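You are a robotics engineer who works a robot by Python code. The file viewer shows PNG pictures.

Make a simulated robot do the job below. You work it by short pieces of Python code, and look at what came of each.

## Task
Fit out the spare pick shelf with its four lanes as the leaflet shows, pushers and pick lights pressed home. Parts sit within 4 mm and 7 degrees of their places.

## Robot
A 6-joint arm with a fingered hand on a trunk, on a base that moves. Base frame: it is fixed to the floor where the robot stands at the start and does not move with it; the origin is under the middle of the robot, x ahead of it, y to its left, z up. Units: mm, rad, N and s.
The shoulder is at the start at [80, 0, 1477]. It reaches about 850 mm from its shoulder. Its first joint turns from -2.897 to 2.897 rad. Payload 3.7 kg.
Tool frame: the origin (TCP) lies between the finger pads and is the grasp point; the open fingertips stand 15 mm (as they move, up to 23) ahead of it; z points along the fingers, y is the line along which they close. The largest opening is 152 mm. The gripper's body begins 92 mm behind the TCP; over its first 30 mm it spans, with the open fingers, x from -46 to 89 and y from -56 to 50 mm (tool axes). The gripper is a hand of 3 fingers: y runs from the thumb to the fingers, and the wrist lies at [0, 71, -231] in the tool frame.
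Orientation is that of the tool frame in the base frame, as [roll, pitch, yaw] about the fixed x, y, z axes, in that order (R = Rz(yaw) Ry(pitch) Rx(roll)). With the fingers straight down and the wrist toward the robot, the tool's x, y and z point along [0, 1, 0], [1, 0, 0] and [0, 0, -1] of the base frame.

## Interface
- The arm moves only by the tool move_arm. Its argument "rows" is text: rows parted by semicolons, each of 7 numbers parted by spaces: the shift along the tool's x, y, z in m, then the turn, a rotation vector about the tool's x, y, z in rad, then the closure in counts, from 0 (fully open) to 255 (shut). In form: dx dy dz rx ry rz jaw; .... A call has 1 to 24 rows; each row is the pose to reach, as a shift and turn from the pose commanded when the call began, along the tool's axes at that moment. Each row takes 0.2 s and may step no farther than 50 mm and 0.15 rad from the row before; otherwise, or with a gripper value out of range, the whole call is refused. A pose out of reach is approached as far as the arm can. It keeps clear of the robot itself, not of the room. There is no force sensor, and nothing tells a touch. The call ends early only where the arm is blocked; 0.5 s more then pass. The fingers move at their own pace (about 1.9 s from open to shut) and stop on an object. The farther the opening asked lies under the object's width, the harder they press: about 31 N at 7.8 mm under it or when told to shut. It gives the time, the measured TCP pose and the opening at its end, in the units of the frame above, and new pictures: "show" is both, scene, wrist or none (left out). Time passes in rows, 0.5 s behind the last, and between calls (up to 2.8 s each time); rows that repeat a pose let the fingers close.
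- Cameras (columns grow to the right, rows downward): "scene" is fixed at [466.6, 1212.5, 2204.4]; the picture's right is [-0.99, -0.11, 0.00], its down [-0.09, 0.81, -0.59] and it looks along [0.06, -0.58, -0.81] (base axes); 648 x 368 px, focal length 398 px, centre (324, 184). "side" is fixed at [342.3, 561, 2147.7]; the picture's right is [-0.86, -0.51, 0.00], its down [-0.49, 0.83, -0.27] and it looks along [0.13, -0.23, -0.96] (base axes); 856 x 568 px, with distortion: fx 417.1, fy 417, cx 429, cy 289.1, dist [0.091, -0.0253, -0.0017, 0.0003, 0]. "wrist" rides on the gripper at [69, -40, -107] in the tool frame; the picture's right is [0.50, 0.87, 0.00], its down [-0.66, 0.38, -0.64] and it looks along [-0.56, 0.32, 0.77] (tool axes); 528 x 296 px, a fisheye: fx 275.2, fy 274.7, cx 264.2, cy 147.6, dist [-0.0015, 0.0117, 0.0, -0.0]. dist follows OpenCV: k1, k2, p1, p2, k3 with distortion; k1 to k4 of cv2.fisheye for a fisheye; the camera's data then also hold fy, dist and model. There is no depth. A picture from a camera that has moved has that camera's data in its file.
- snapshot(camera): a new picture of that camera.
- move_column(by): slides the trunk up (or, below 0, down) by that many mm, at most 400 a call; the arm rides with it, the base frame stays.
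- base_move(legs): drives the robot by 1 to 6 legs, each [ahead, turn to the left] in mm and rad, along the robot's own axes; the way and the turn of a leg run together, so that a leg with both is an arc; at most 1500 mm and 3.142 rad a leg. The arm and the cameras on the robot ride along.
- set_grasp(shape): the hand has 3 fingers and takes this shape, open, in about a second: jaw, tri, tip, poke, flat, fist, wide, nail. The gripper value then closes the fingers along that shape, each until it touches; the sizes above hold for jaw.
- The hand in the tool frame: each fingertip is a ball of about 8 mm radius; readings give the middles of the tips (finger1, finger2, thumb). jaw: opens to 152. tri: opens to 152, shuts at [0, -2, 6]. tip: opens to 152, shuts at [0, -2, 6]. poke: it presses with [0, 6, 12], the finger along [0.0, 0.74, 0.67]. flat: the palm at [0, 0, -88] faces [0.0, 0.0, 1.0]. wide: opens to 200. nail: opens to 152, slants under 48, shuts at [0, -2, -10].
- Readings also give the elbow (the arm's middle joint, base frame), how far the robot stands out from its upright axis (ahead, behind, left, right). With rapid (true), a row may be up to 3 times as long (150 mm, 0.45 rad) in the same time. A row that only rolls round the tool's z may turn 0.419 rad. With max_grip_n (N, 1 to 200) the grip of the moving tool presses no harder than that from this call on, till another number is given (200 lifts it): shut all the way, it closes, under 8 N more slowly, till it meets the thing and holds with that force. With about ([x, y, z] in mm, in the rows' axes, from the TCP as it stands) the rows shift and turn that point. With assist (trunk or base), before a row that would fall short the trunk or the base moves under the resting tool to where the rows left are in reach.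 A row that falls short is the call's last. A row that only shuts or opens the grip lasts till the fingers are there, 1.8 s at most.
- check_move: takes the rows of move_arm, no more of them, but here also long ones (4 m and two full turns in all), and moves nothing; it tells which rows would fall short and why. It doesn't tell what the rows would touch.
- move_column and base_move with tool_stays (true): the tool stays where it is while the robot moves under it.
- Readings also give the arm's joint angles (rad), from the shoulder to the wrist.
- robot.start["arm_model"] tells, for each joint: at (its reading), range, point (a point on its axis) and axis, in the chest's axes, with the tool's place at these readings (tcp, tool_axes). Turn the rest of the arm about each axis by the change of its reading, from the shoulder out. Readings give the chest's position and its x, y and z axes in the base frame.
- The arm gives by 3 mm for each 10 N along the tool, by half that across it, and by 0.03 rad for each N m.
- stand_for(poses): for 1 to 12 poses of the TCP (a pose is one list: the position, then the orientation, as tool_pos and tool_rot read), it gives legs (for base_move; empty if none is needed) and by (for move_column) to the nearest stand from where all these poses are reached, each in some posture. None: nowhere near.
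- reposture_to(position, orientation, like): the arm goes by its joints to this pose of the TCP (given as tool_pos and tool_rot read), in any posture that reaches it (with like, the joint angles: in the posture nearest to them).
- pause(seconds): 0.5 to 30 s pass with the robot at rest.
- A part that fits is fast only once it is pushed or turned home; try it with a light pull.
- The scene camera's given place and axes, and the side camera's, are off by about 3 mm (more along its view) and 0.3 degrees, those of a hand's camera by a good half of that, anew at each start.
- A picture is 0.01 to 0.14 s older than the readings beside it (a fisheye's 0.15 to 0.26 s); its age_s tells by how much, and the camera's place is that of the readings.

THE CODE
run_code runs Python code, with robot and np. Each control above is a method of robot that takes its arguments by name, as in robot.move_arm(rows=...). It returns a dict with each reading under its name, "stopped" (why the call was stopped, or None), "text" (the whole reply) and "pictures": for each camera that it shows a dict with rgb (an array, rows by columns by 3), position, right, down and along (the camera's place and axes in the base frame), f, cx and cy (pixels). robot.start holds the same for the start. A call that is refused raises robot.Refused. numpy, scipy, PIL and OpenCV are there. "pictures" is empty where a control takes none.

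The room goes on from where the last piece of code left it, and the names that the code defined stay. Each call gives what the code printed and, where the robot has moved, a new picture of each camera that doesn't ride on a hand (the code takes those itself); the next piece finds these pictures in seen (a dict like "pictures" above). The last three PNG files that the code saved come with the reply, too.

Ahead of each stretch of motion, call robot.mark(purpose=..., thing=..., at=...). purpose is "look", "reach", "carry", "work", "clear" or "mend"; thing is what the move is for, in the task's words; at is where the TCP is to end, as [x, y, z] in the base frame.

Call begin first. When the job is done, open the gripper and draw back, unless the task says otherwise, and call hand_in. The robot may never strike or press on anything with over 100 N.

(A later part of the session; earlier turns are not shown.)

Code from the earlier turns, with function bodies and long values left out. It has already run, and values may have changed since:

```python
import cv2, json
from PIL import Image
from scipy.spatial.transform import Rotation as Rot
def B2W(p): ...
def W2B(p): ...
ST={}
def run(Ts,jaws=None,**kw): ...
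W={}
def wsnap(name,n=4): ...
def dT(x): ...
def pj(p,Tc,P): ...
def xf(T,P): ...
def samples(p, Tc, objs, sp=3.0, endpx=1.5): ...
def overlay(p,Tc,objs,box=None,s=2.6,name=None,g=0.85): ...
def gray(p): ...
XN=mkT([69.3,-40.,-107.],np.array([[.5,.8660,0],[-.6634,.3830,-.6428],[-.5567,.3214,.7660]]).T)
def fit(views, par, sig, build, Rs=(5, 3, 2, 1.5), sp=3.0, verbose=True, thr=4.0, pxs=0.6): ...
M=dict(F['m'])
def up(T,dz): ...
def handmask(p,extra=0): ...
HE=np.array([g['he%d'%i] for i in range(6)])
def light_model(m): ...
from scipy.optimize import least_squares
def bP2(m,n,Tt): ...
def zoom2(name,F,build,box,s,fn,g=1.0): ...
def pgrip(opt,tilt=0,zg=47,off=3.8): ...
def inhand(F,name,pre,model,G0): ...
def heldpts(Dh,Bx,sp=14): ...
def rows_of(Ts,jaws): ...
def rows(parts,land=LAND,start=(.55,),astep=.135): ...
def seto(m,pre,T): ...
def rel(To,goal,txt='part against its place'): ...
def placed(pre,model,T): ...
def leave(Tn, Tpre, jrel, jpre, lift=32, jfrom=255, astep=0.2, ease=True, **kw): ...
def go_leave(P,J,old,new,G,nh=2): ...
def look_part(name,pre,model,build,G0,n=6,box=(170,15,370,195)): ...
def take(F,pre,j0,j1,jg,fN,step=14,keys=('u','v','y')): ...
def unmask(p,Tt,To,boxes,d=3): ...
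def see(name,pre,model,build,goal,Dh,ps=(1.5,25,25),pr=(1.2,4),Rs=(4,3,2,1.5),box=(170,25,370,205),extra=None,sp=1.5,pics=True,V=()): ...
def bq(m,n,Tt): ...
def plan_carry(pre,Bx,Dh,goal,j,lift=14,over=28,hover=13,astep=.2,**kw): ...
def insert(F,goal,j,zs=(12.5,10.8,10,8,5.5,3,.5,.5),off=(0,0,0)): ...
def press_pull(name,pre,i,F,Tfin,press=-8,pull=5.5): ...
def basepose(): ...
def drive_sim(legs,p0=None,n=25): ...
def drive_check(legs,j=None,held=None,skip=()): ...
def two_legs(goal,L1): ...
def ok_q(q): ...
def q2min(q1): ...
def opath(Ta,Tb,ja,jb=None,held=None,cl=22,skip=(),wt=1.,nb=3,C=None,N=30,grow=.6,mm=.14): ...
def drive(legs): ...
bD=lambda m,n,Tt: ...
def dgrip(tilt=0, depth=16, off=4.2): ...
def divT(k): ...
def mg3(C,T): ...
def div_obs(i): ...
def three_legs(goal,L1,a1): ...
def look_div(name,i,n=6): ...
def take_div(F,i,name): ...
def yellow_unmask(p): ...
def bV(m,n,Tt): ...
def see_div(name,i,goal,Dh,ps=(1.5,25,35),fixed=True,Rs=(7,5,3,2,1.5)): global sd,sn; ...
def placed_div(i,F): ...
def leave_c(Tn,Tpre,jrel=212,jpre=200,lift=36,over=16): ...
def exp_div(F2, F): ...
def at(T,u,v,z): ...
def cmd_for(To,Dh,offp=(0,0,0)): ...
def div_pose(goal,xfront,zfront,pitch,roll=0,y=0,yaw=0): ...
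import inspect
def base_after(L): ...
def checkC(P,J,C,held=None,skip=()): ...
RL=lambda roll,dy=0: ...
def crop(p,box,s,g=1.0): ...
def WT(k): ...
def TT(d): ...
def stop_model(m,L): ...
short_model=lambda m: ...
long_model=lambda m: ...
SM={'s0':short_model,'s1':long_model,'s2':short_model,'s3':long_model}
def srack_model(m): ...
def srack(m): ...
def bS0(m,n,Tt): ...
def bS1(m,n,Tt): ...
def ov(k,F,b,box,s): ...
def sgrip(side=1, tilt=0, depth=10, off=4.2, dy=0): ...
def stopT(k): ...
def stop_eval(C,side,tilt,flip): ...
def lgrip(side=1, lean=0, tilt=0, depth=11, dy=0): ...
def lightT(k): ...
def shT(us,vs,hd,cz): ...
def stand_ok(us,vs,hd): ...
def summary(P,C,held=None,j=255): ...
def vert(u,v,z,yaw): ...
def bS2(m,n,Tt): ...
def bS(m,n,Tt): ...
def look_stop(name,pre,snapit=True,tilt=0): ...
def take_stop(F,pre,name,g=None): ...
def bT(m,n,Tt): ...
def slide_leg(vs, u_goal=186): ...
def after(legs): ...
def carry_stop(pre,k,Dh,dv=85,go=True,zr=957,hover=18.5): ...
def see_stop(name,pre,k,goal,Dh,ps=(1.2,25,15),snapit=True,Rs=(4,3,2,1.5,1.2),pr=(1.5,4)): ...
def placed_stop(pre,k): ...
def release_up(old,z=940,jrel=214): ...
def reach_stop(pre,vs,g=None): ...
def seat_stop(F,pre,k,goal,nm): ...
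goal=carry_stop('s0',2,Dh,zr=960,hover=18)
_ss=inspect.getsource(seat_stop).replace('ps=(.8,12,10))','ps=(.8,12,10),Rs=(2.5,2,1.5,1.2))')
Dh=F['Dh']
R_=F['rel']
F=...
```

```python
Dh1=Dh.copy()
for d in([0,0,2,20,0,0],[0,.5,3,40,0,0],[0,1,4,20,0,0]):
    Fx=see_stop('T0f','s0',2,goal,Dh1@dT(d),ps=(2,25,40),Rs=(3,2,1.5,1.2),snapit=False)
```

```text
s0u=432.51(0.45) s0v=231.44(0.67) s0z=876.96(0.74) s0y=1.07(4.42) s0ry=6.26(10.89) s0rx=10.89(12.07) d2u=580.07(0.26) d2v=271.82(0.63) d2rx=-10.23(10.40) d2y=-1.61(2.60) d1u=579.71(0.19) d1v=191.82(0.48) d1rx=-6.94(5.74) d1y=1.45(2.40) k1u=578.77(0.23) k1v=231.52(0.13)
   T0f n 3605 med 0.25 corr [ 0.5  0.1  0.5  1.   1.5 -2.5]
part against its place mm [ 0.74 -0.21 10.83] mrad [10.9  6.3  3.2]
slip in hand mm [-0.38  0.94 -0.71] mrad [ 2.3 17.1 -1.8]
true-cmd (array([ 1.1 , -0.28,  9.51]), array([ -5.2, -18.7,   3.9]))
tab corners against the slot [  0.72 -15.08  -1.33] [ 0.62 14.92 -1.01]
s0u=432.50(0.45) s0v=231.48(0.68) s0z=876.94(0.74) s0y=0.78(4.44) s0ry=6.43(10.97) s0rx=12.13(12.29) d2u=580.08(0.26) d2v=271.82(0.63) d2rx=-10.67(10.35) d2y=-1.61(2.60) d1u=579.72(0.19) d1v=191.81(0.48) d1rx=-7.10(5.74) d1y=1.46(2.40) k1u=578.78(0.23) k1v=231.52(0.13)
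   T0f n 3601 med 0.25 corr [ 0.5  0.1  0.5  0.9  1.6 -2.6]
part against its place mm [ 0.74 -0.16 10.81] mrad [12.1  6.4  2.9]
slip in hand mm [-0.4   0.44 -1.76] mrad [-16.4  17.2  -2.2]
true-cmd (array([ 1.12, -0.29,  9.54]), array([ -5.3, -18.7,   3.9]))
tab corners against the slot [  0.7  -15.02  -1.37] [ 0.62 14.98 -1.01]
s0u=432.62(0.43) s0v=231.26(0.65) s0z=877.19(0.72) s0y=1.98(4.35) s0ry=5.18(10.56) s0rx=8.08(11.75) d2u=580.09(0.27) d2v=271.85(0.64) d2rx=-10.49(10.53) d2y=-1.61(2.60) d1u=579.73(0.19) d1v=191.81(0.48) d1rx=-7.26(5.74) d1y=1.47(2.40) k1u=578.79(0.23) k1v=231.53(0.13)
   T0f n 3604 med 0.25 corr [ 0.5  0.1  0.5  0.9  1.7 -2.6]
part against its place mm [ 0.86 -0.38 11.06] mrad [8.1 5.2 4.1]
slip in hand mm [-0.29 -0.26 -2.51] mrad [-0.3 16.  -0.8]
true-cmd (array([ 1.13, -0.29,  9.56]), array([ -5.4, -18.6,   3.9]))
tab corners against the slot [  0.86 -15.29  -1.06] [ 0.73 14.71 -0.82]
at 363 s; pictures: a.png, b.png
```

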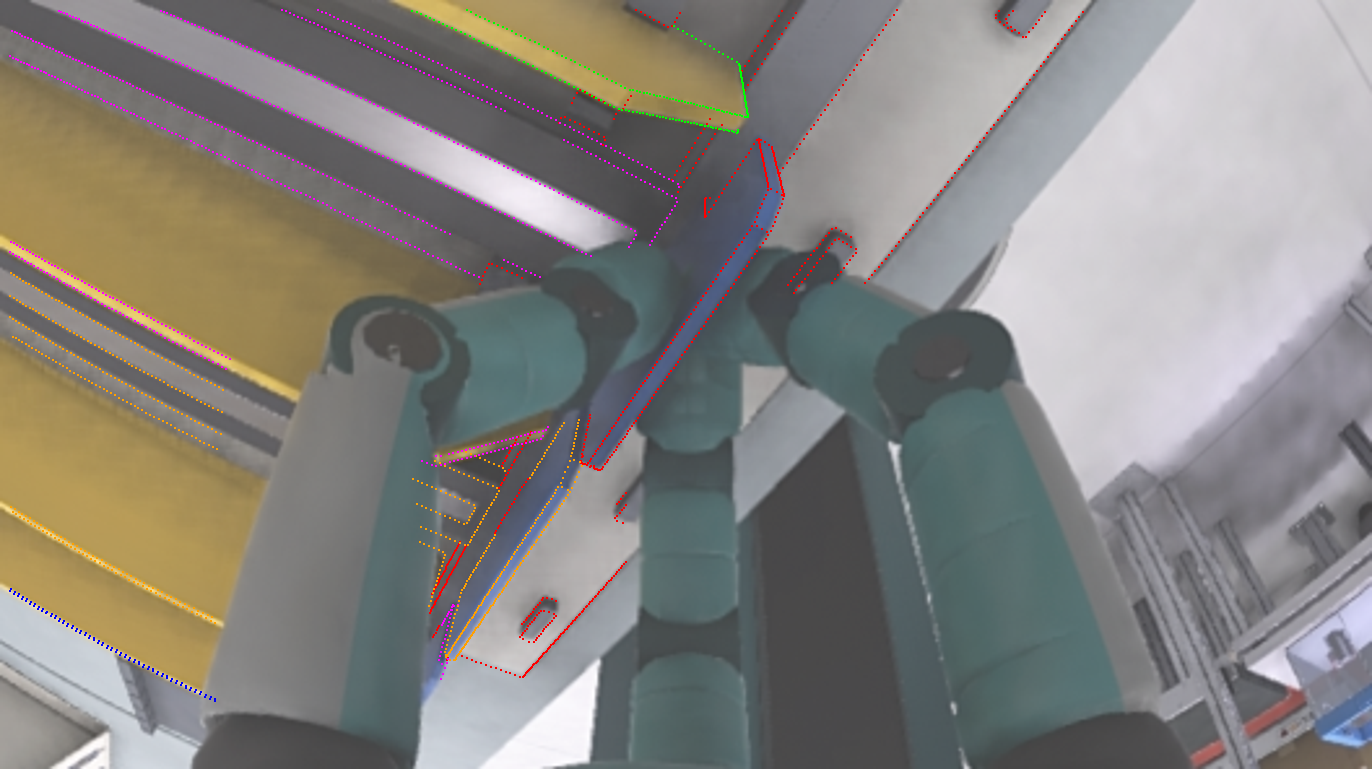

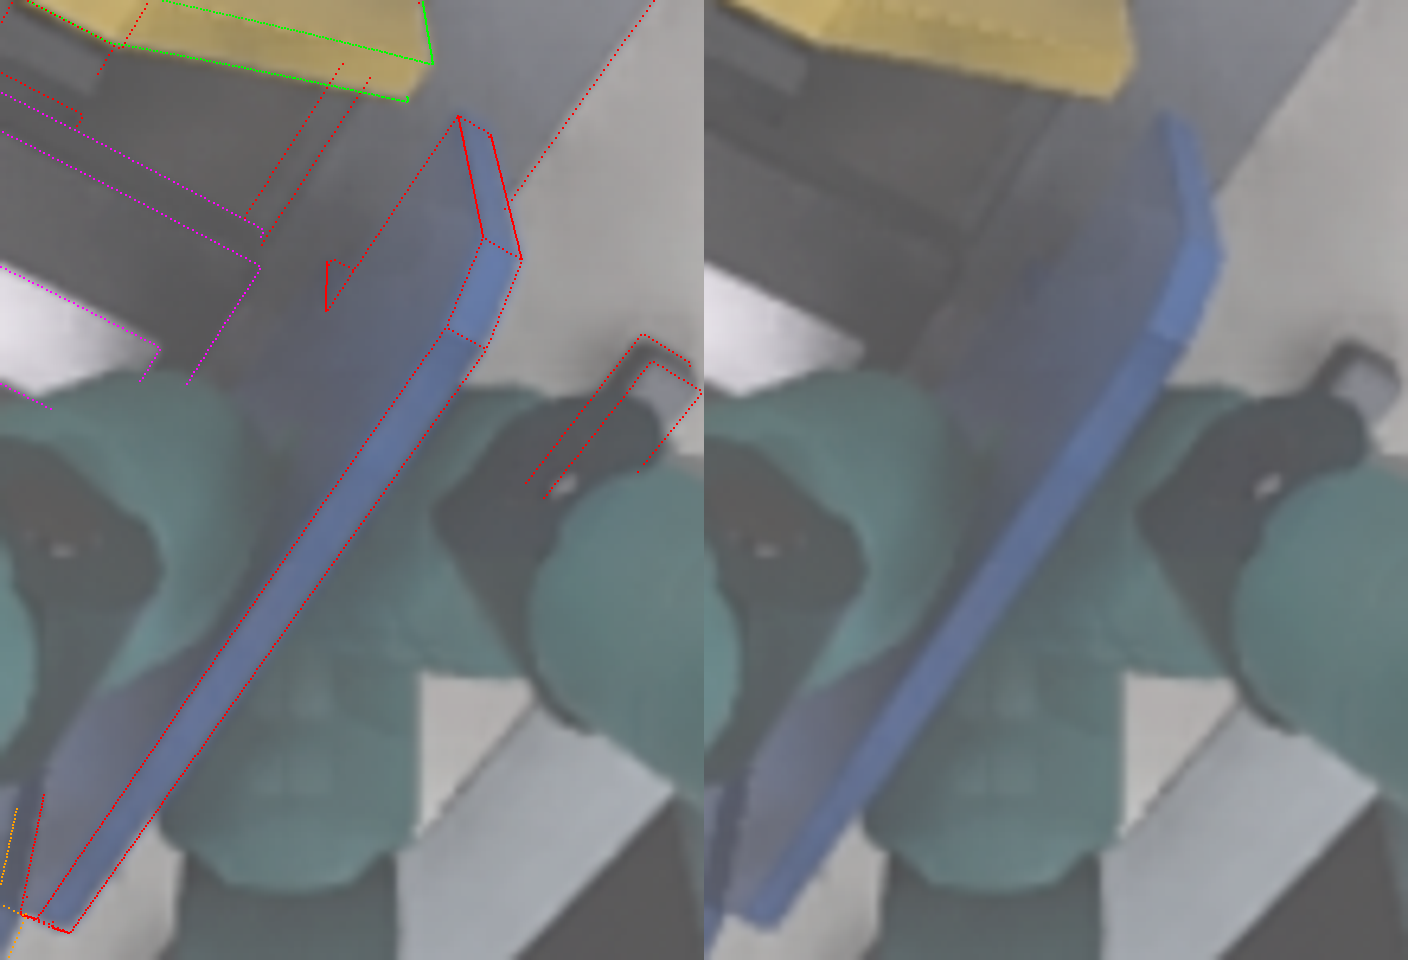

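```python
Tb=W['T0d']['cmd'].copy(); Tb[:3,3]+=B2W([-.3,-1.0,-.3]); print(W2B(Tb[:3,3]-ST['cmd'][:3,3]))
robot.mark(purpose='mend',thing='front stop',at=Tb[:3,3].round().tolist())
T0=ST['cmd'].copy(); run([up(T0,6),up(T0,11.5),Tb,Tb],255)
for d in([0,0,1,10,10,0],[0,.8,1.5,10,0,0]):
    F=see_stop('T0g','s0',2,goal,Dh1@dT(d),ps=(1.5,20,20),Rs=(2.5,2,1.5,1.2),snapit=d[1]==0)
```

```text
[-0.62029294  0.11018464 16.06312392]
t 364.2 at [427.  228.5 905.2] meas-cmd [-0.2 -3.1 -1.1] [ 3. -1.  0.] open 2.2 chest 1478.0
s0u=430.30(0.45) s0v=231.11(0.57) s0z=877.87(0.62) s0y=-4.56(3.88) s0ry=23.94(10.71) s0rx=19.35(9.92) d2u=580.07(0.33) d2v=271.91(0.69) d2rx=-4.45(11.40) d2y=-2.36(2.74) d1u=579.73(0.19) d1v=191.77(0.49) d1rx=-2.46(5.93) d1y=1.17(2.42) k1u=578.73(0.16) k1v=231.29(0.14)
   T0g n 3578 med 0.26 corr [-1.  -0.2  4.1  2.5  2.7 -3.7]
part against its place mm [-1.46 -0.54 11.74] mrad [19.4 23.9 -2.6]
slip in hand mm [-0.84  0.98 -1.38] mrad [ 9.9 13.3 -1.6]
true-cmd (array([ 0.26, -0.99, -3.93]), array([ 1.1, -2.4,  3.6]))
tab corners against the slot [ -1.79 -15.31  -0.54] [-1.7  14.69  0.04]
s0u=430.51(0.45) s0v=230.99(0.56) s0z=877.99(0.61) s0y=-4.31(3.94) s0ry=17.91(11.24) s0rx=18.98(9.92) d2u=580.08(0.33) d2v=271.90(0.69) d2rx=-4.70(11.31) d2y=-2.36(2.74) d1u=579.73(0.19) d1v=191.74(0.49) d1rx=-2.57(5.91) d1y=1.23(2.42) k1u=578.74(0.16) k1v=231.27(0.14)
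   T0g n 3578 med 0.26 corr [-0.9 -0.3  4.   2.6  2.8 -3.7]
part against its place mm [-1.25 -0.67 11.86] mrad [19.  17.9 -2.3]
slip in hand mm [-0.67  0.11 -1.79] mrad [ 9.7 17.3 -1.4]
true-cmd (array([ 0.27, -1.04, -3.89]), array([ 1. , -2.4,  3.6]))
tab corners against the slot [ -1.51 -15.43  -0.42] [-1.43 14.56  0.15]
at 364 s; pictures: scene, side, a.png, b.png
```

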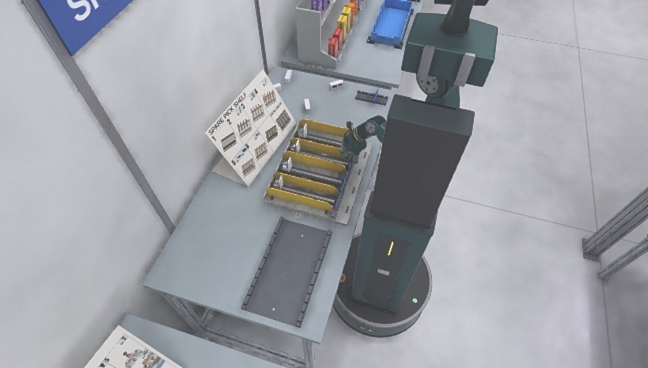

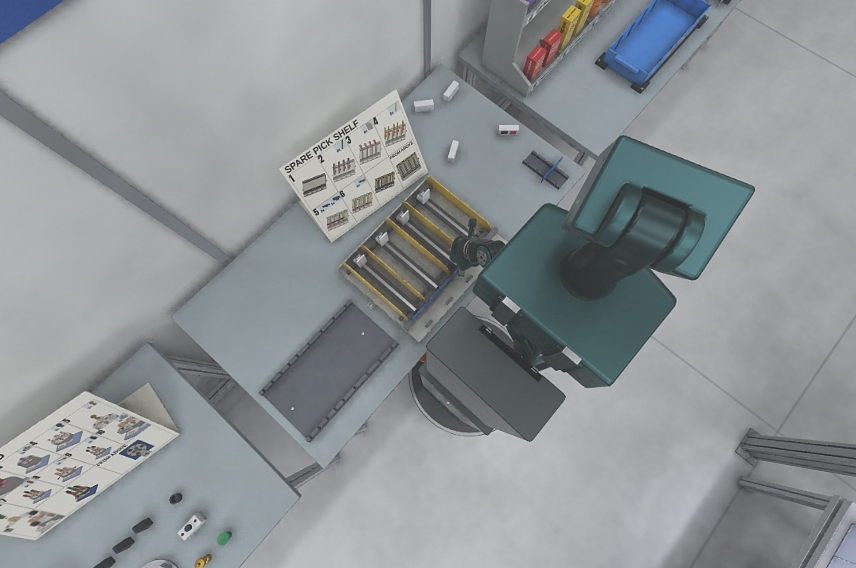

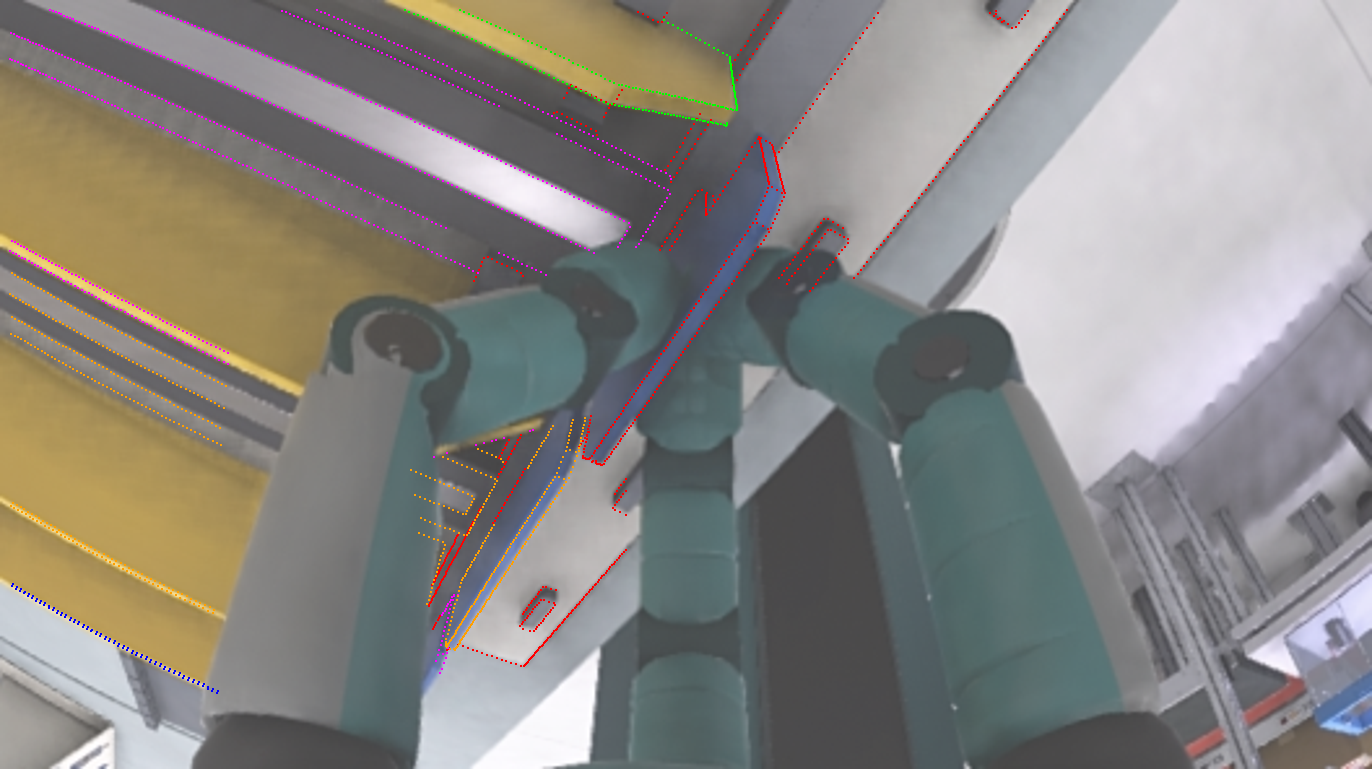

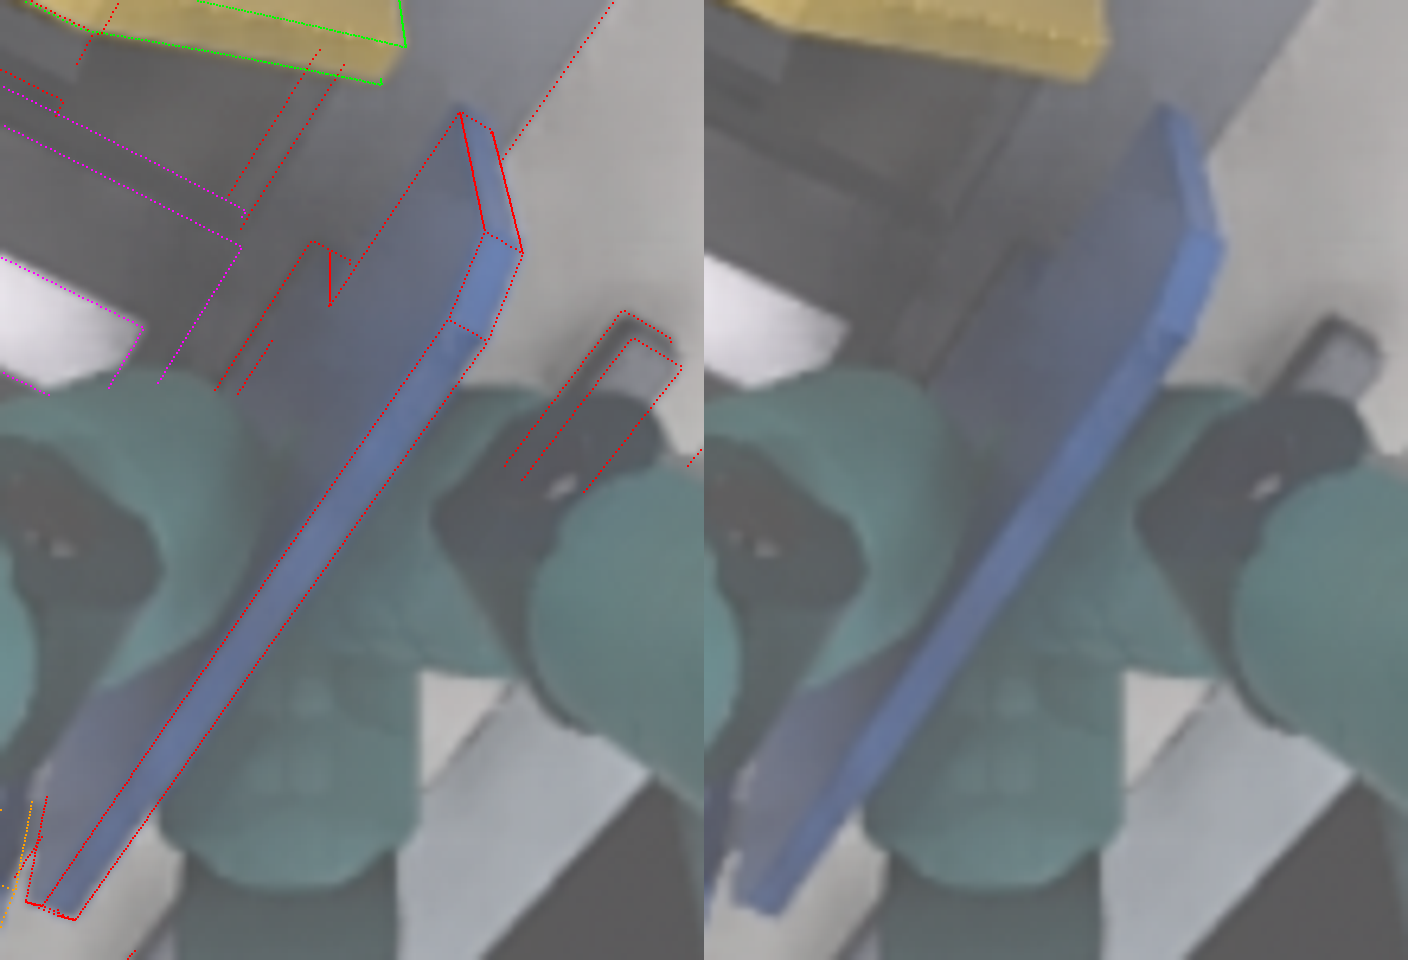

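```python
def chroma(p,box,s):
    a=p['rgb'].astype(float); x0,y0,x1,y1=box; c=(a[...,2]-a[...,0])[y0:y1,x0:x1]; l=a.mean(2)[y0:y1,x0:x1]
    f=lambda z,lo,hi:np.array(Image.fromarray(np.clip((z-lo)/(hi-lo)*255,0,255).astype(np.uint8)).resize((int((x1-x0)*s),int((y1-y0)*s)),Image.BICUBIC))
    return np.hstack([f(c,0,45),f(l,50,125)])
Image.fromarray(np.vstack([np.hstack([chroma(W[k],(245,45,305,105),6) for k in ks]) for ks in(('T2d','T3d'),('T0d','T0e'),('T0f','T0g'))])).save('a.png')
```

```text
at 364 s; pictures: a.png
```

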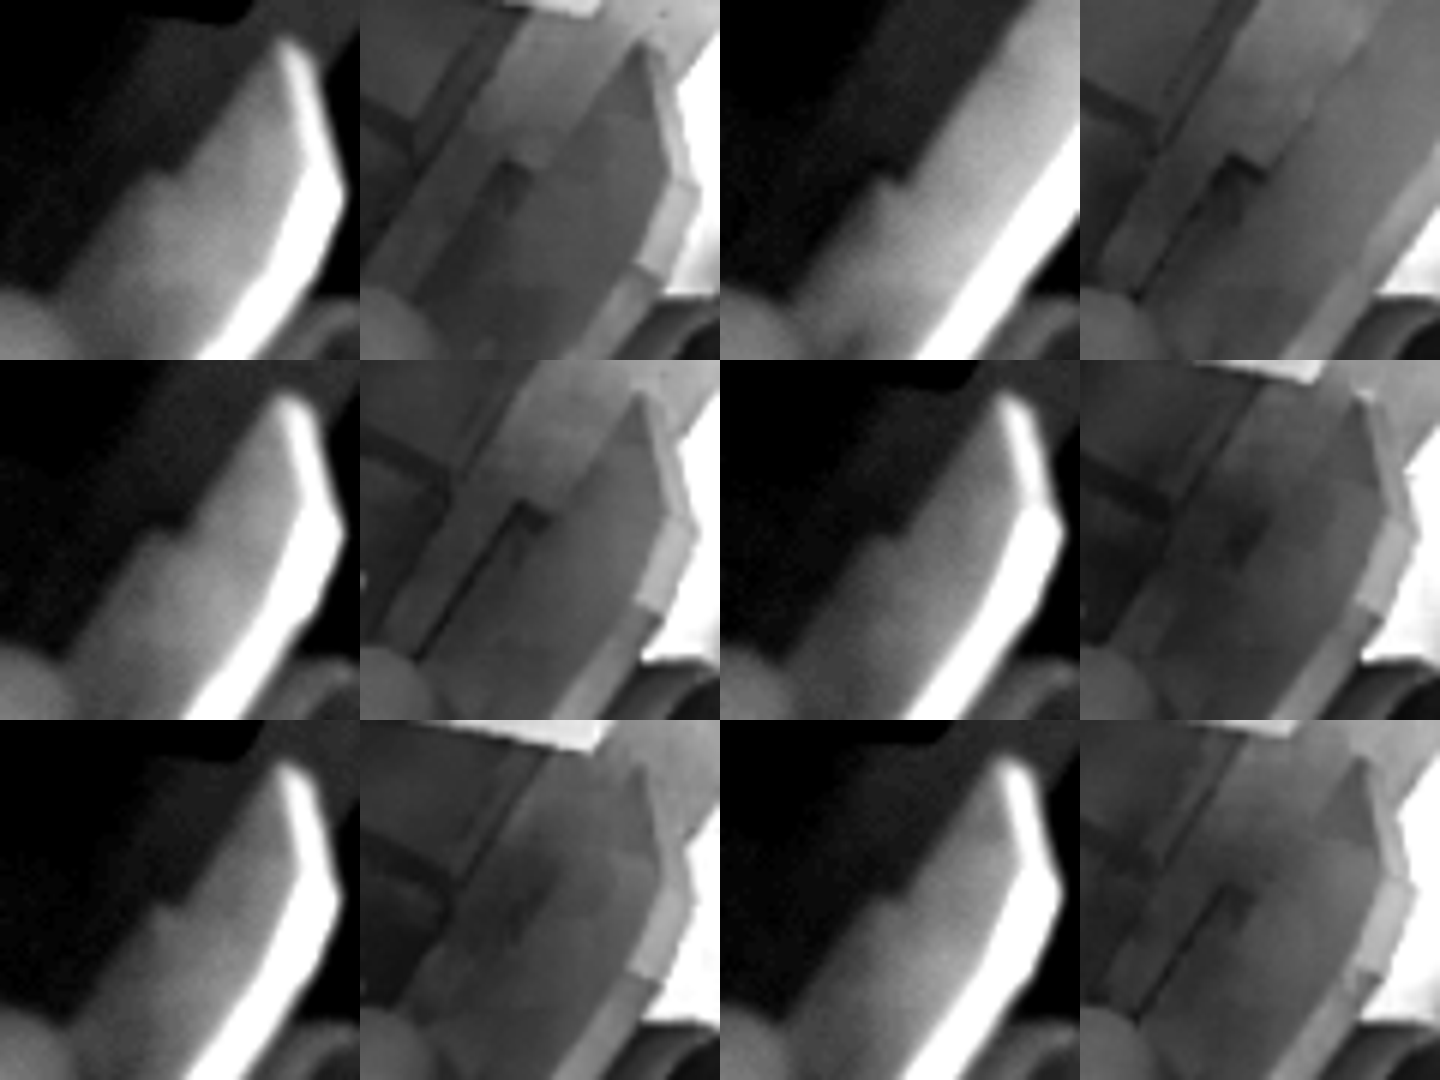

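```python
NST=len(short_model(M)[0])
def objimg(p,o):
    if len(o[1])!=NST: return None
    if 'chr' not in p: a=p.get('f32',p['rgb'].astype(float)); p['chr']=(a[...,2]-a[...,0])*1.6
    return p['chr']
print(NST,[len(o[1]) for o in bT(M,0,0)],len(light_model(M)[0]))
_fit_src=inspect.getsource(fit).replace('measure(v[1],S_,R,thr);','measure(v[1],S_,R,thr,img=objimg(v[1],objs[k]));'); exec(_fit_src)
M.update(s3u=M['s3u']+.6,s3ry=15)
def see_stop(name,pre,k,goal,Dh,ps=(1.2,25,15),snapit=True,Rs=(3,2,1.5,1.2),pr=(1.5,4)):
    if snapit: wsnap(name,10)
    ex={}
    for i in(4-k,3-k): ex.update({'d%du'%i:1.5,'d%dv'%i:1,'d%drx'%i:25,'d%dy'%i:3})
    ex.update({'k%du'%(3-k):1.5,'k%dv'%(3-k):.7})
    for s in SM:
        if s!=pre and M[s+'z']>860: ex.update({s+'u':.6,s+'v':.8,s+'ry':40,s+'y':15})
    F=see(name,pre,SM[pre],bT,goal,Dh,ps=ps,pr=pr,sp=1.2,Rs=Rs,extra=ex,pics=False)
    overlay(W[name],F['Tc'][name],bT(F['m'],name,0),name='a.png',g=.85); zoom2(name,F,bT,(220,35,330,185),6.4,'b.png',g=.7)
    E=np.linalg.inv(goal)@F['To']; print('tab corners against the slot',xf(E,[0,-15,-12]).round(2),xf(E,[0,15,-12]).round(2)); return F
import io,contextlib
def quiet(f,*a,keep=('part against','slip','true-cmd','tab corners'),**k):
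    s=io.StringIO()
    with contextlib.redirect_stdout(s): r=f(*a,**k)
    print('\n'.join(l for l in s.getvalue().splitlines() if l.startswith(keep))); return r
Fs_={}
for nm,d in(('T0d',[0,0,0,0,0,0]),('T0e',[0,0,.5,0,0,0]),('T0f',[0,0,2,5,10,0]),('T0g',[0,0,.5,0,5,0])):
    print(nm); Fs_[nm]=quiet(see_stop,nm,'s0',2,goal,Dh1@dT(d),ps=(1.5,20,20),snapit=False)
F=Fs_['T0g']
```

```text
32 [225, 20, 20, 20, 20, 12, 12, 12, 12, 12, 32, 32, 32, 32] 12
T0d
part against its place mm [ 0.55  0.58 14.85] mrad [-1.1 -4.9  0. ]
slip in hand mm [ 0.3  -0.41  0.36] mrad [-1.5 -6.3  2.5]
true-cmd (array([ 1.14,  1.52, -1.55]), array([ 2.1, -1.7,  2.2]))
tab corners against the slot [  0.61 -14.44   2.86] [ 0.61 15.56  2.83]
T0e
part against its place mm [ 1.38 -1.04 12.35] mrad [1.1 3.2 8.9]
slip in hand mm [ 0.25 -0.25  0.02] mrad [ 5.4 -3.7  1.8]
true-cmd (array([ 2.13, -0.18, -4.19]), array([-2.6,  3.9, 11.7]))
tab corners against the slot [  1.47 -16.03   0.33] [ 1.2  13.97  0.36]
T0f
part against its place mm [ 1.57 -1.01 11.92] mrad [5.1 3.7 8.3]
slip in hand mm [-0.02  0.24 -0.15] mrad [11.6  1.1  3.9]
true-cmd (array([ 2.27, -0.47, -6.  ]), array([ -9.9, -10.4,   9.2]))
tab corners against the slot [  1.65 -15.95  -0.15] [ 1.4  14.05 -0.  ]
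T0g
part against its place mm [-0.03 -1.43 13.25] mrad [12.9  8.1  1.6]
slip in hand mm [ 0.02  0.15 -0.04] mrad [14.5 -1.6  2.7]
true-cmd (array([ 0.91, -1.  , -3.24]), array([0. , 1.7, 3.6]))
tab corners against the slot [ -0.1  -16.27   1.06] [-0.15 13.72  1.44]
at 364 s; pictures: a.png, b.png
```

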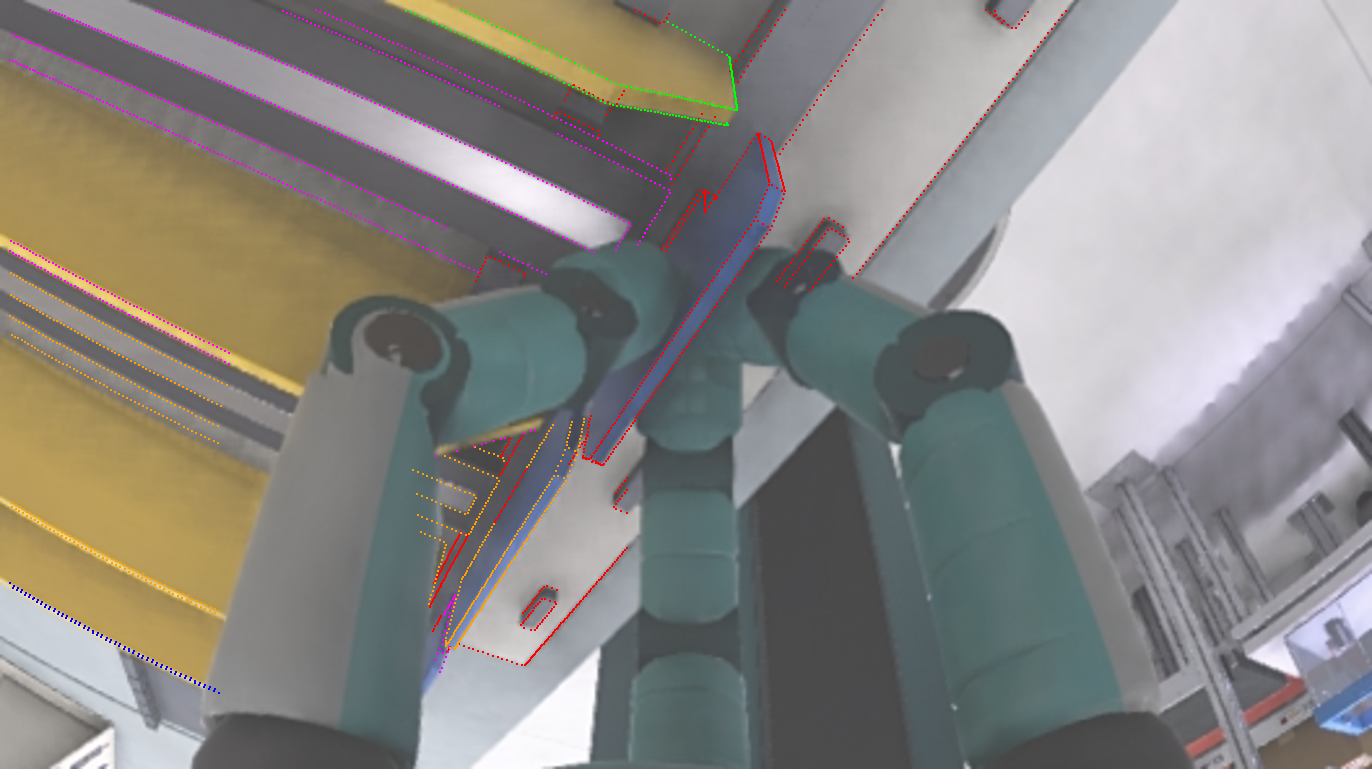

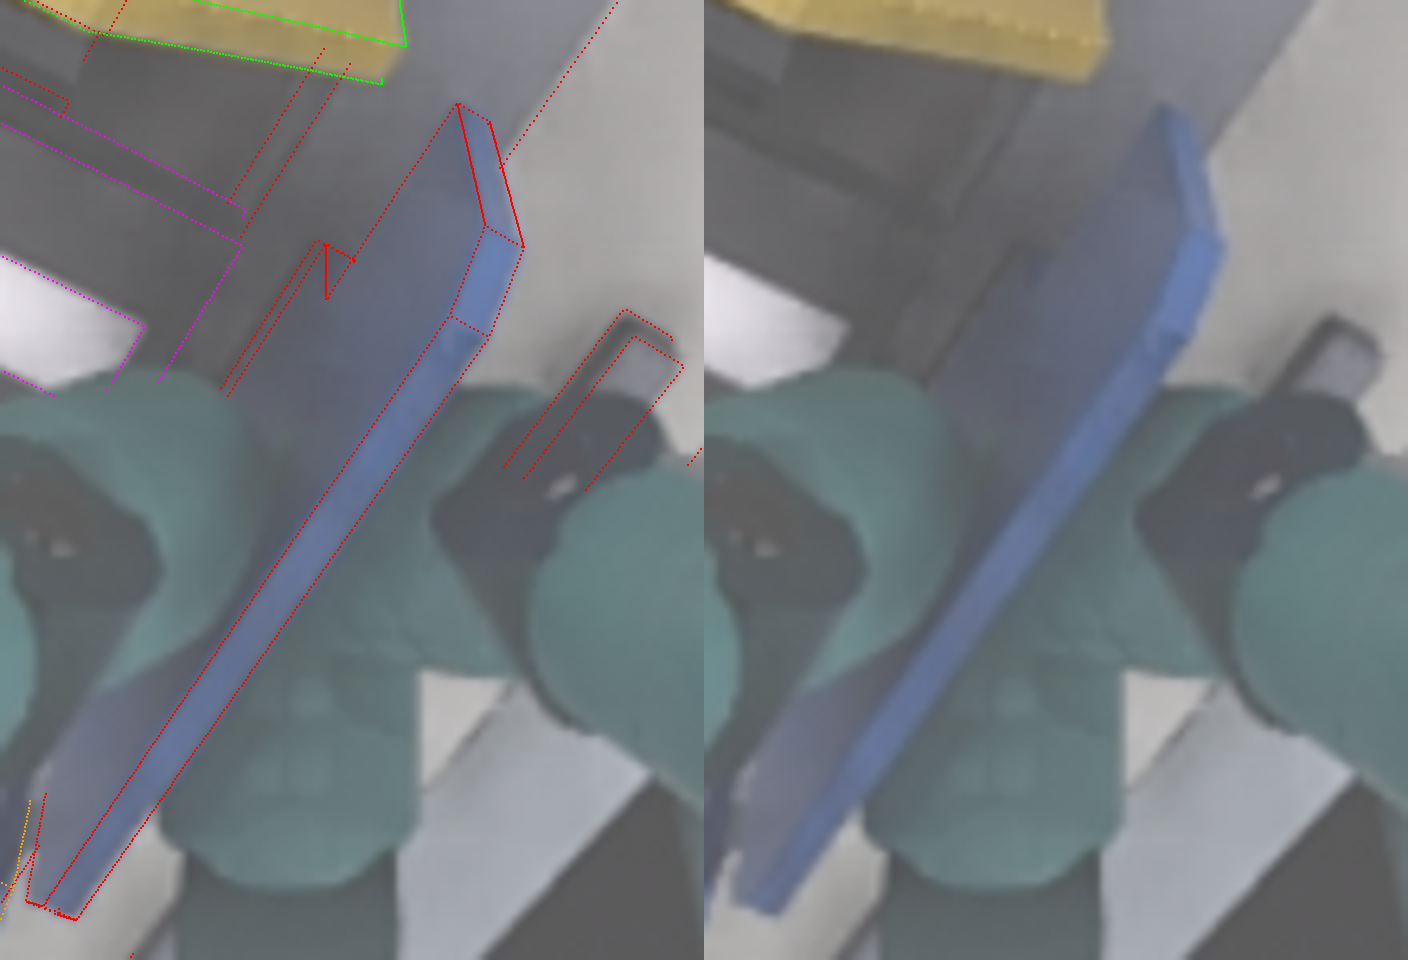

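```python
def enter_stop(F,pre,k,goal,nm,off=(0,0)):
    Dh=F['Dh']; E=np.linalg.inv(goal)@F['To']; c=xf(E,[0,0,-12]); T=ST['cmd'].copy(); T[:3,3]+=goal[:3,:3]@[off[0]-c[0],off[1]-c[1],-c[2]]
    run([up(T,z) for z in(min(c[2],1.4),.8,-.6,-2.6,-2.6)],255)
    F=quiet(see_stop,nm,pre,k,goal,Dh,ps=(.8,12,10)); return F,F['rel'][2,3]<10.8
def finish_stop(F,pre,k,goal,nm):
    Dh=F['Dh']; Tfin=up(ST['cmd'],-F['rel'][2,3]); run([up(Tfin,z) for z in(6,2.5,0,-1,-1)],255)
    return quiet(see_stop,nm,pre,k,goal,Dh,ps=(.8,12,10))
robot.mark(purpose='carry',thing='front stop',at=up(ST['cmd'],-13)[:3,3].round().tolist())
F,ok=enter_stop(F,'s0',2,goal,'T0h',off=(-.15,0)); print(ok)
```

```text
t 365.3 at [427.4 231.2 900.1] meas-cmd [ 0.2 -1.6 -2.4] [ 3. -0.  0.] open 2.2 chest 1478.1
part against its place mm [ 0.11  0.17 11.89] mrad [16.3  8.  -0.7]
slip in hand mm [ 0.03 -0.01  0.03] mrad [ 1.8  0.2 -0.2]
true-cmd (array([ 1.04, -0.7 , -0.78]), array([1.6, 1.4, 1.5]))
tab corners against the slot [  0.   -14.63  -0.35] [ 0.02 15.36  0.14]
False
at 365 s; pictures: scene, side, a.png, b.png
```

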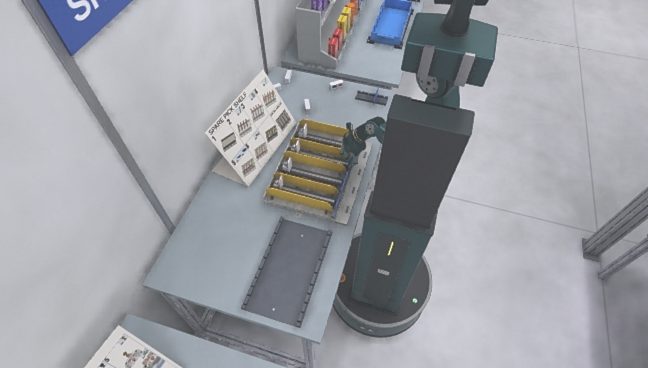

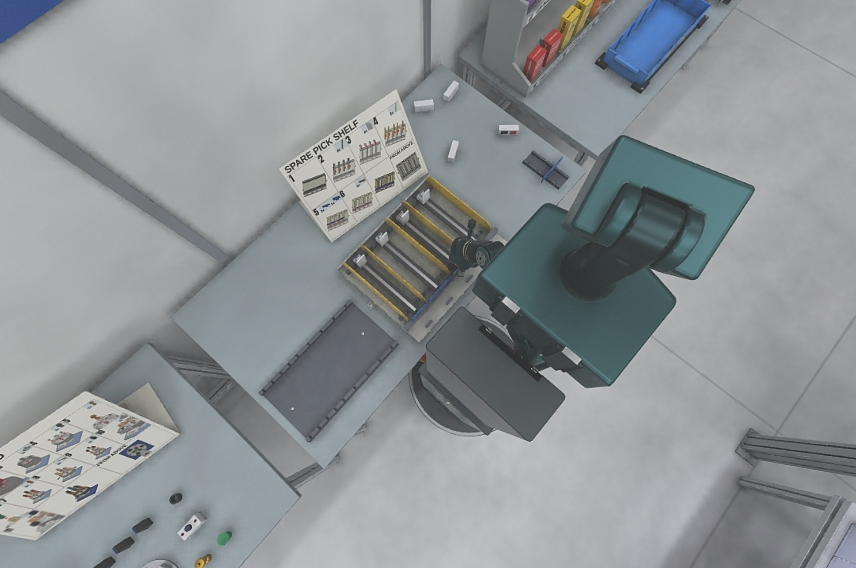

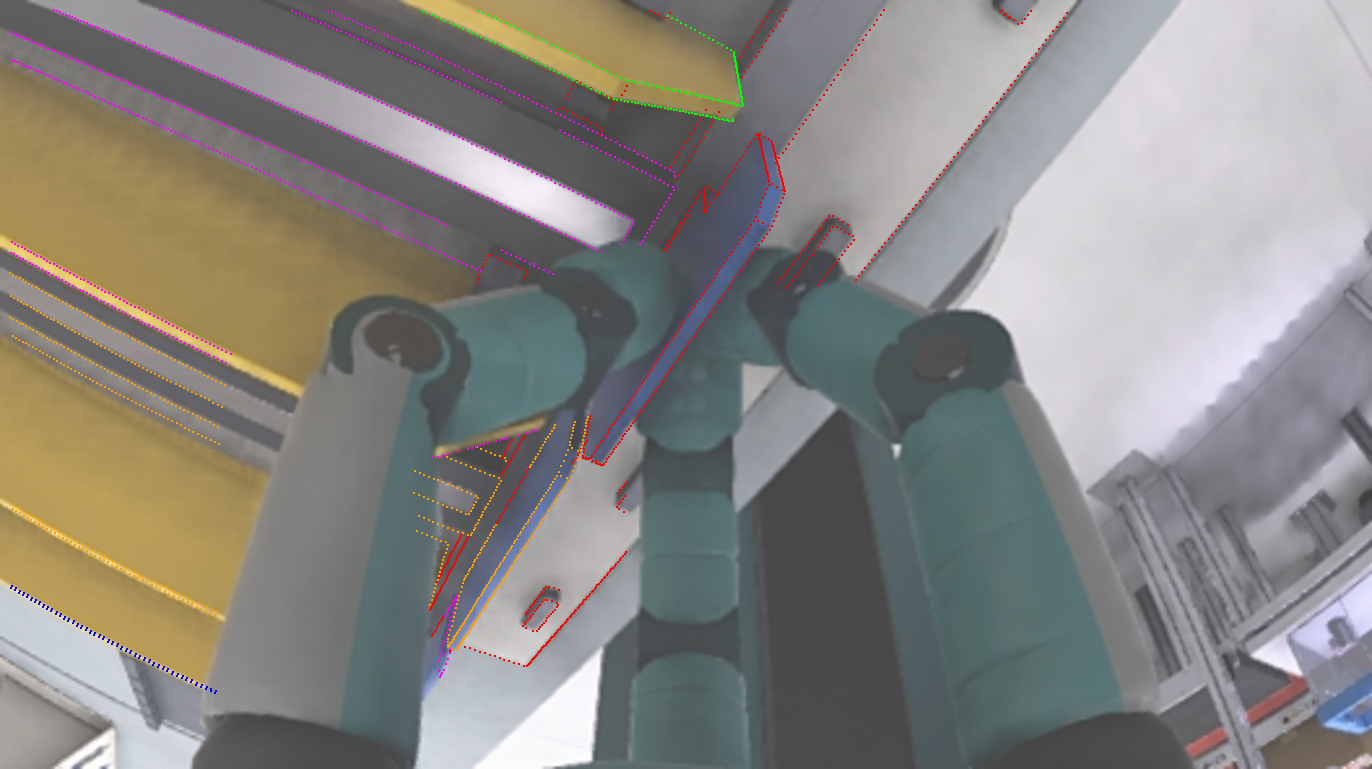

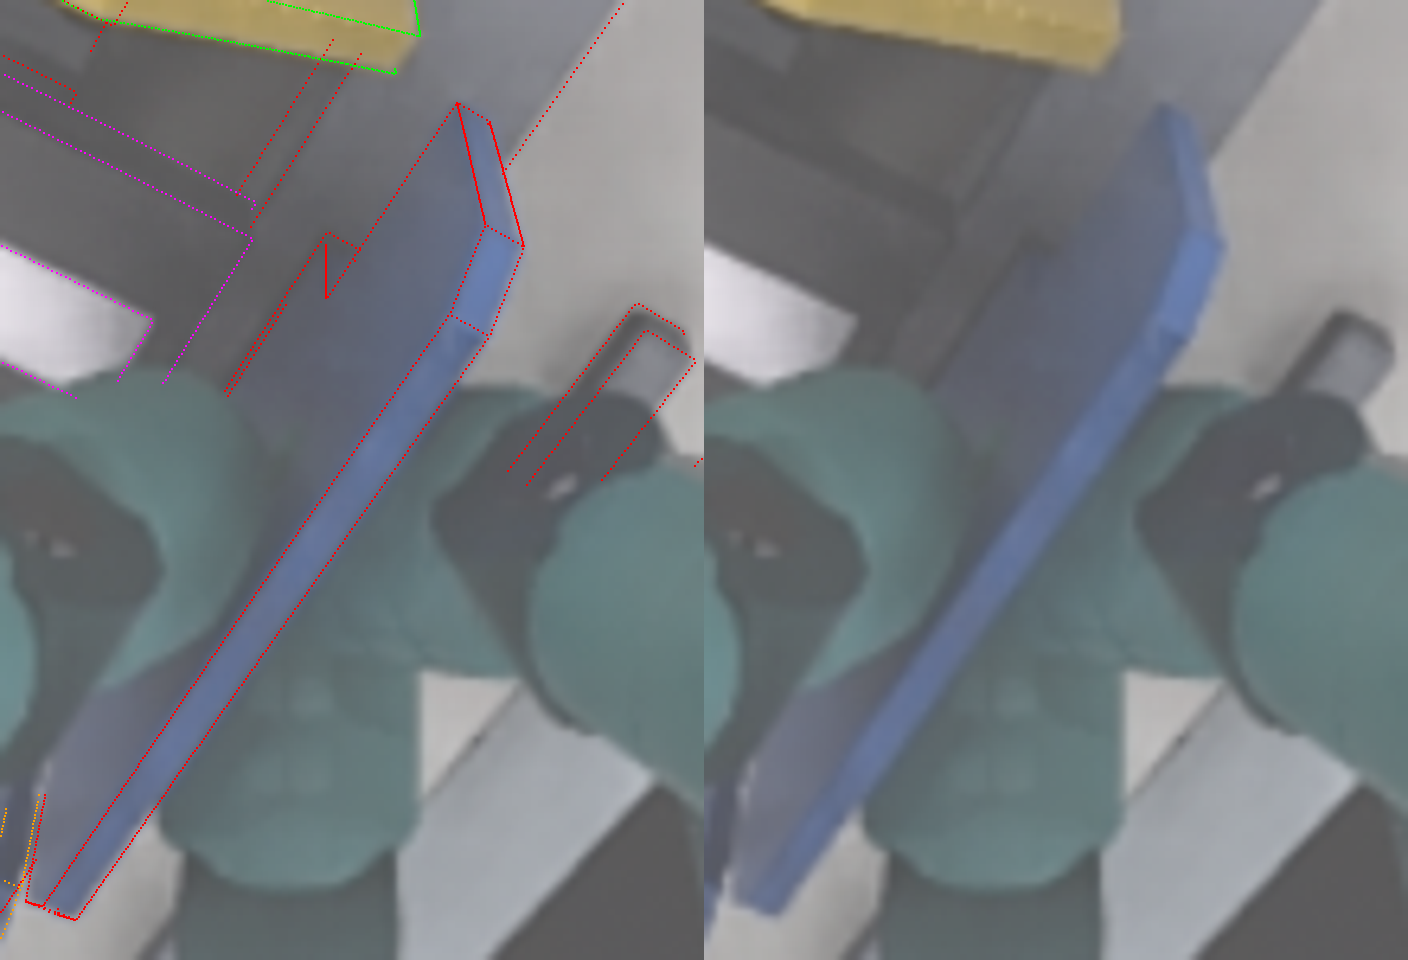

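```python
def drop(n0,n1,F0,build=None):
    # relative camera motion from tracked model edge points
    build=build or bT; p0,p1=W[n0],W[n1]; Tc=F0['Tc'][n0]; objs=build(F0['m'],n0,0); X=[];UV=[];NR=[]
    q=dict(p0); q['mask']=handmask(p0,3)
    for o,S_ in zip(objs,samples(q,Tc,objs,sp=2)):
        if S_ is None or len(S_[0])==0 or np.allclose(o[0],F0['To']): continue
        E=o[1]; X.append(xf(o[0],E[S_[0],0]+(E[S_[0],1]-E[S_[0],0])*S_[1][:,None])); UV.append(S_[2]); NR.append(S_[3])
    X,UV,NR=map(np.vstack,(X,UV,NR)); g=lambda p:np.clip(gray(p),0,255).astype(np.uint8)
    U1,st,er=cv2.calcOpticalFlowPyrLK(g(p0),g(p1),UV.astype(np.float32),None,winSize=(7,7),maxLevel=2); ok=(st[:,0]>0)&(er[:,0]<5)
    f=lambda x:((pj(p1,F0['Tt'][n0]@dT(x)@XN@dT(HE),X[ok])-U1[ok])*NR[ok]).sum(1)
    r=least_squares(f,np.zeros(6),loss='cauchy',f_scale=.15); D=F0['Tt'][n0]@dT(r.x)
    print(n0,n1,'n',ok.sum(),'tool moved',W2B(D[:3,3]-F0['Tt'][n0][:3,3]).round(2),'commanded',W2B(p1['cmd'][:3,3]-p0['cmd'][:3,3]).round(2),'rot',r.x[3:].round(1),'med %.2f'%np.median(np.abs(r.fun))); return D
drop('T0g','T0h',Fs_['T0g']); drop('T0d','T0e',Fs_['T0d']); drop('T0d','T0g',Fs_['T0d']); drop('T0e','T0h',Fs_['T0e'])
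Image.fromarray(np.vstack([np.hstack([chroma(W[k],(245,45,305,105),6) for k in ks]) for ks in(('T2d','T2e'),('T3d','T3e'),('T0g','T0h'))])).save('a.png')
```

```text
T0g T0h n 1801 tool moved [ 0.22  1.47 -1.29] commanded [-0.02  1.27 -3.85] rot [ 0.1 -1.9  2.3] med 0.07
T0d T0e n 1240 tool moved [ 1.2  -1.69 -2.59] commanded [ 0.32 -1.11 -5.19] rot [-7.5  4.  -9.8] med 0.23
T0d T0g n 1644 tool moved [-0.32 -2.29 -1.99] commanded [-0.3 -1.  -0.3] rot [-3.8  1.9 -1.9] med 0.10
T0e T0h n 1386 tool moved [-1.13  0.68 -0.31] commanded [-0.64  1.38  1.04] rot [ 4.4 -2.7  9.1] med 0.22
at 365 s; pictures: a.png
```

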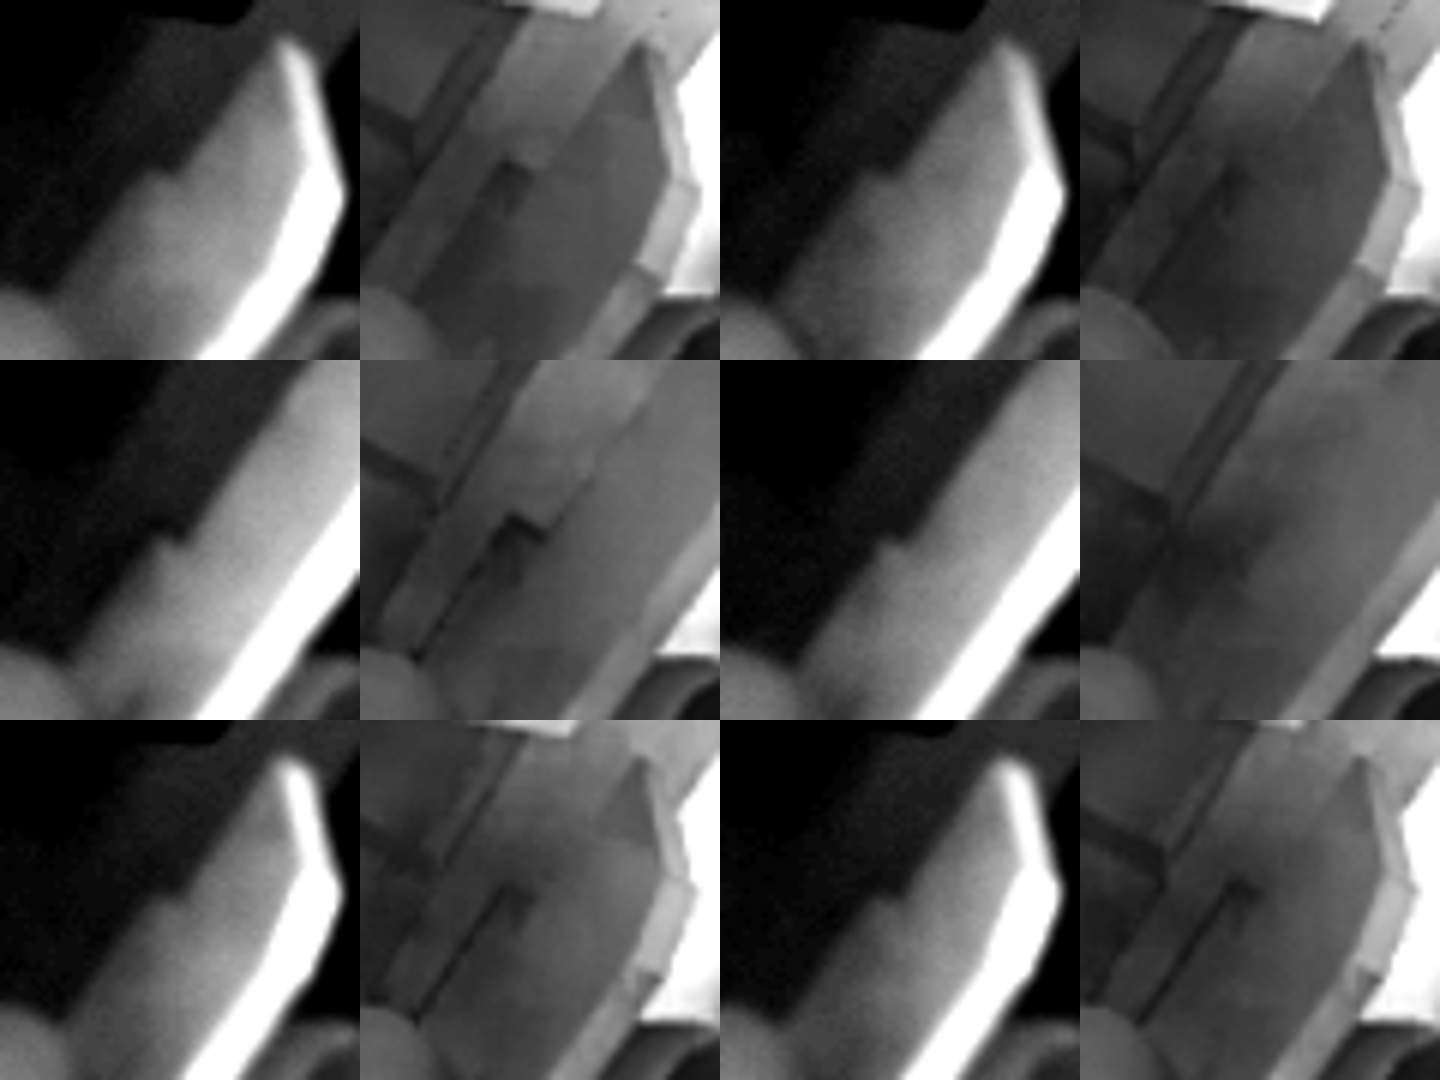

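```python
Dh=F['Dh']; Fh=F; T0=ST['cmd'].copy(); T0[:3,3]+=B2W([0,-.2,0]); run([up(T0,-1.2),up(T0,-2.5),up(T0,-2.5)],255)
F=quiet(see_stop,'T0i','s0',2,goal,Dh,ps=(.8,12,10)); drop('T0h','T0i',Fh)
if F['rel'][2,3]<10.3: F=finish_stop(F,'s0',2,goal,'T0j')
```

```text
t 366.0 at [427.5 230.9 899.2] meas-cmd [ 0.3 -1.7 -0.8] [ 3. -0.  0.] open 2.2 chest 1478.1
part against its place mm [-0.41  1.1   8.61] mrad [28.1 12.3 -3.4]
slip in hand mm [-0.43  0.73 -0.92] mrad [11.5  4.4 -3. ]
true-cmd (array([ 0.96, -0.32, -0.66]), array([1.9, 1.2, 1.7]))
tab corners against the slot [ -0.61 -13.56  -3.81] [-0.5  16.43 -2.97]
T0h T0i n 1572 tool moved [ 0.04  0.05 -2.07] commanded [-0.  -0.2 -2.5] rot [-0.7  0.2  0.1] med 0.13
t 367.1 at [426.5 230.6 890.3] meas-cmd [-0.7 -2.  -0. ] [ 1. -1.  0.] open 2.2 chest 1478.2
part against its place mm [-0.83  0.39 -0.71] mrad [26.5 18.4 -4.1]
slip in hand mm [-0.17 -0.08  0.03] mrad [-0.7  5.7 -0.4]
true-cmd (array([ 0.72, -0.93, -0.4 ]), array([1.1, 1.6, 1.4]))
tab corners against the slot [ -1.11 -14.29 -13.1 ] [ -0.98  15.7  -12.31]
at 367 s; pictures: scene, side, a.png, b.png
```

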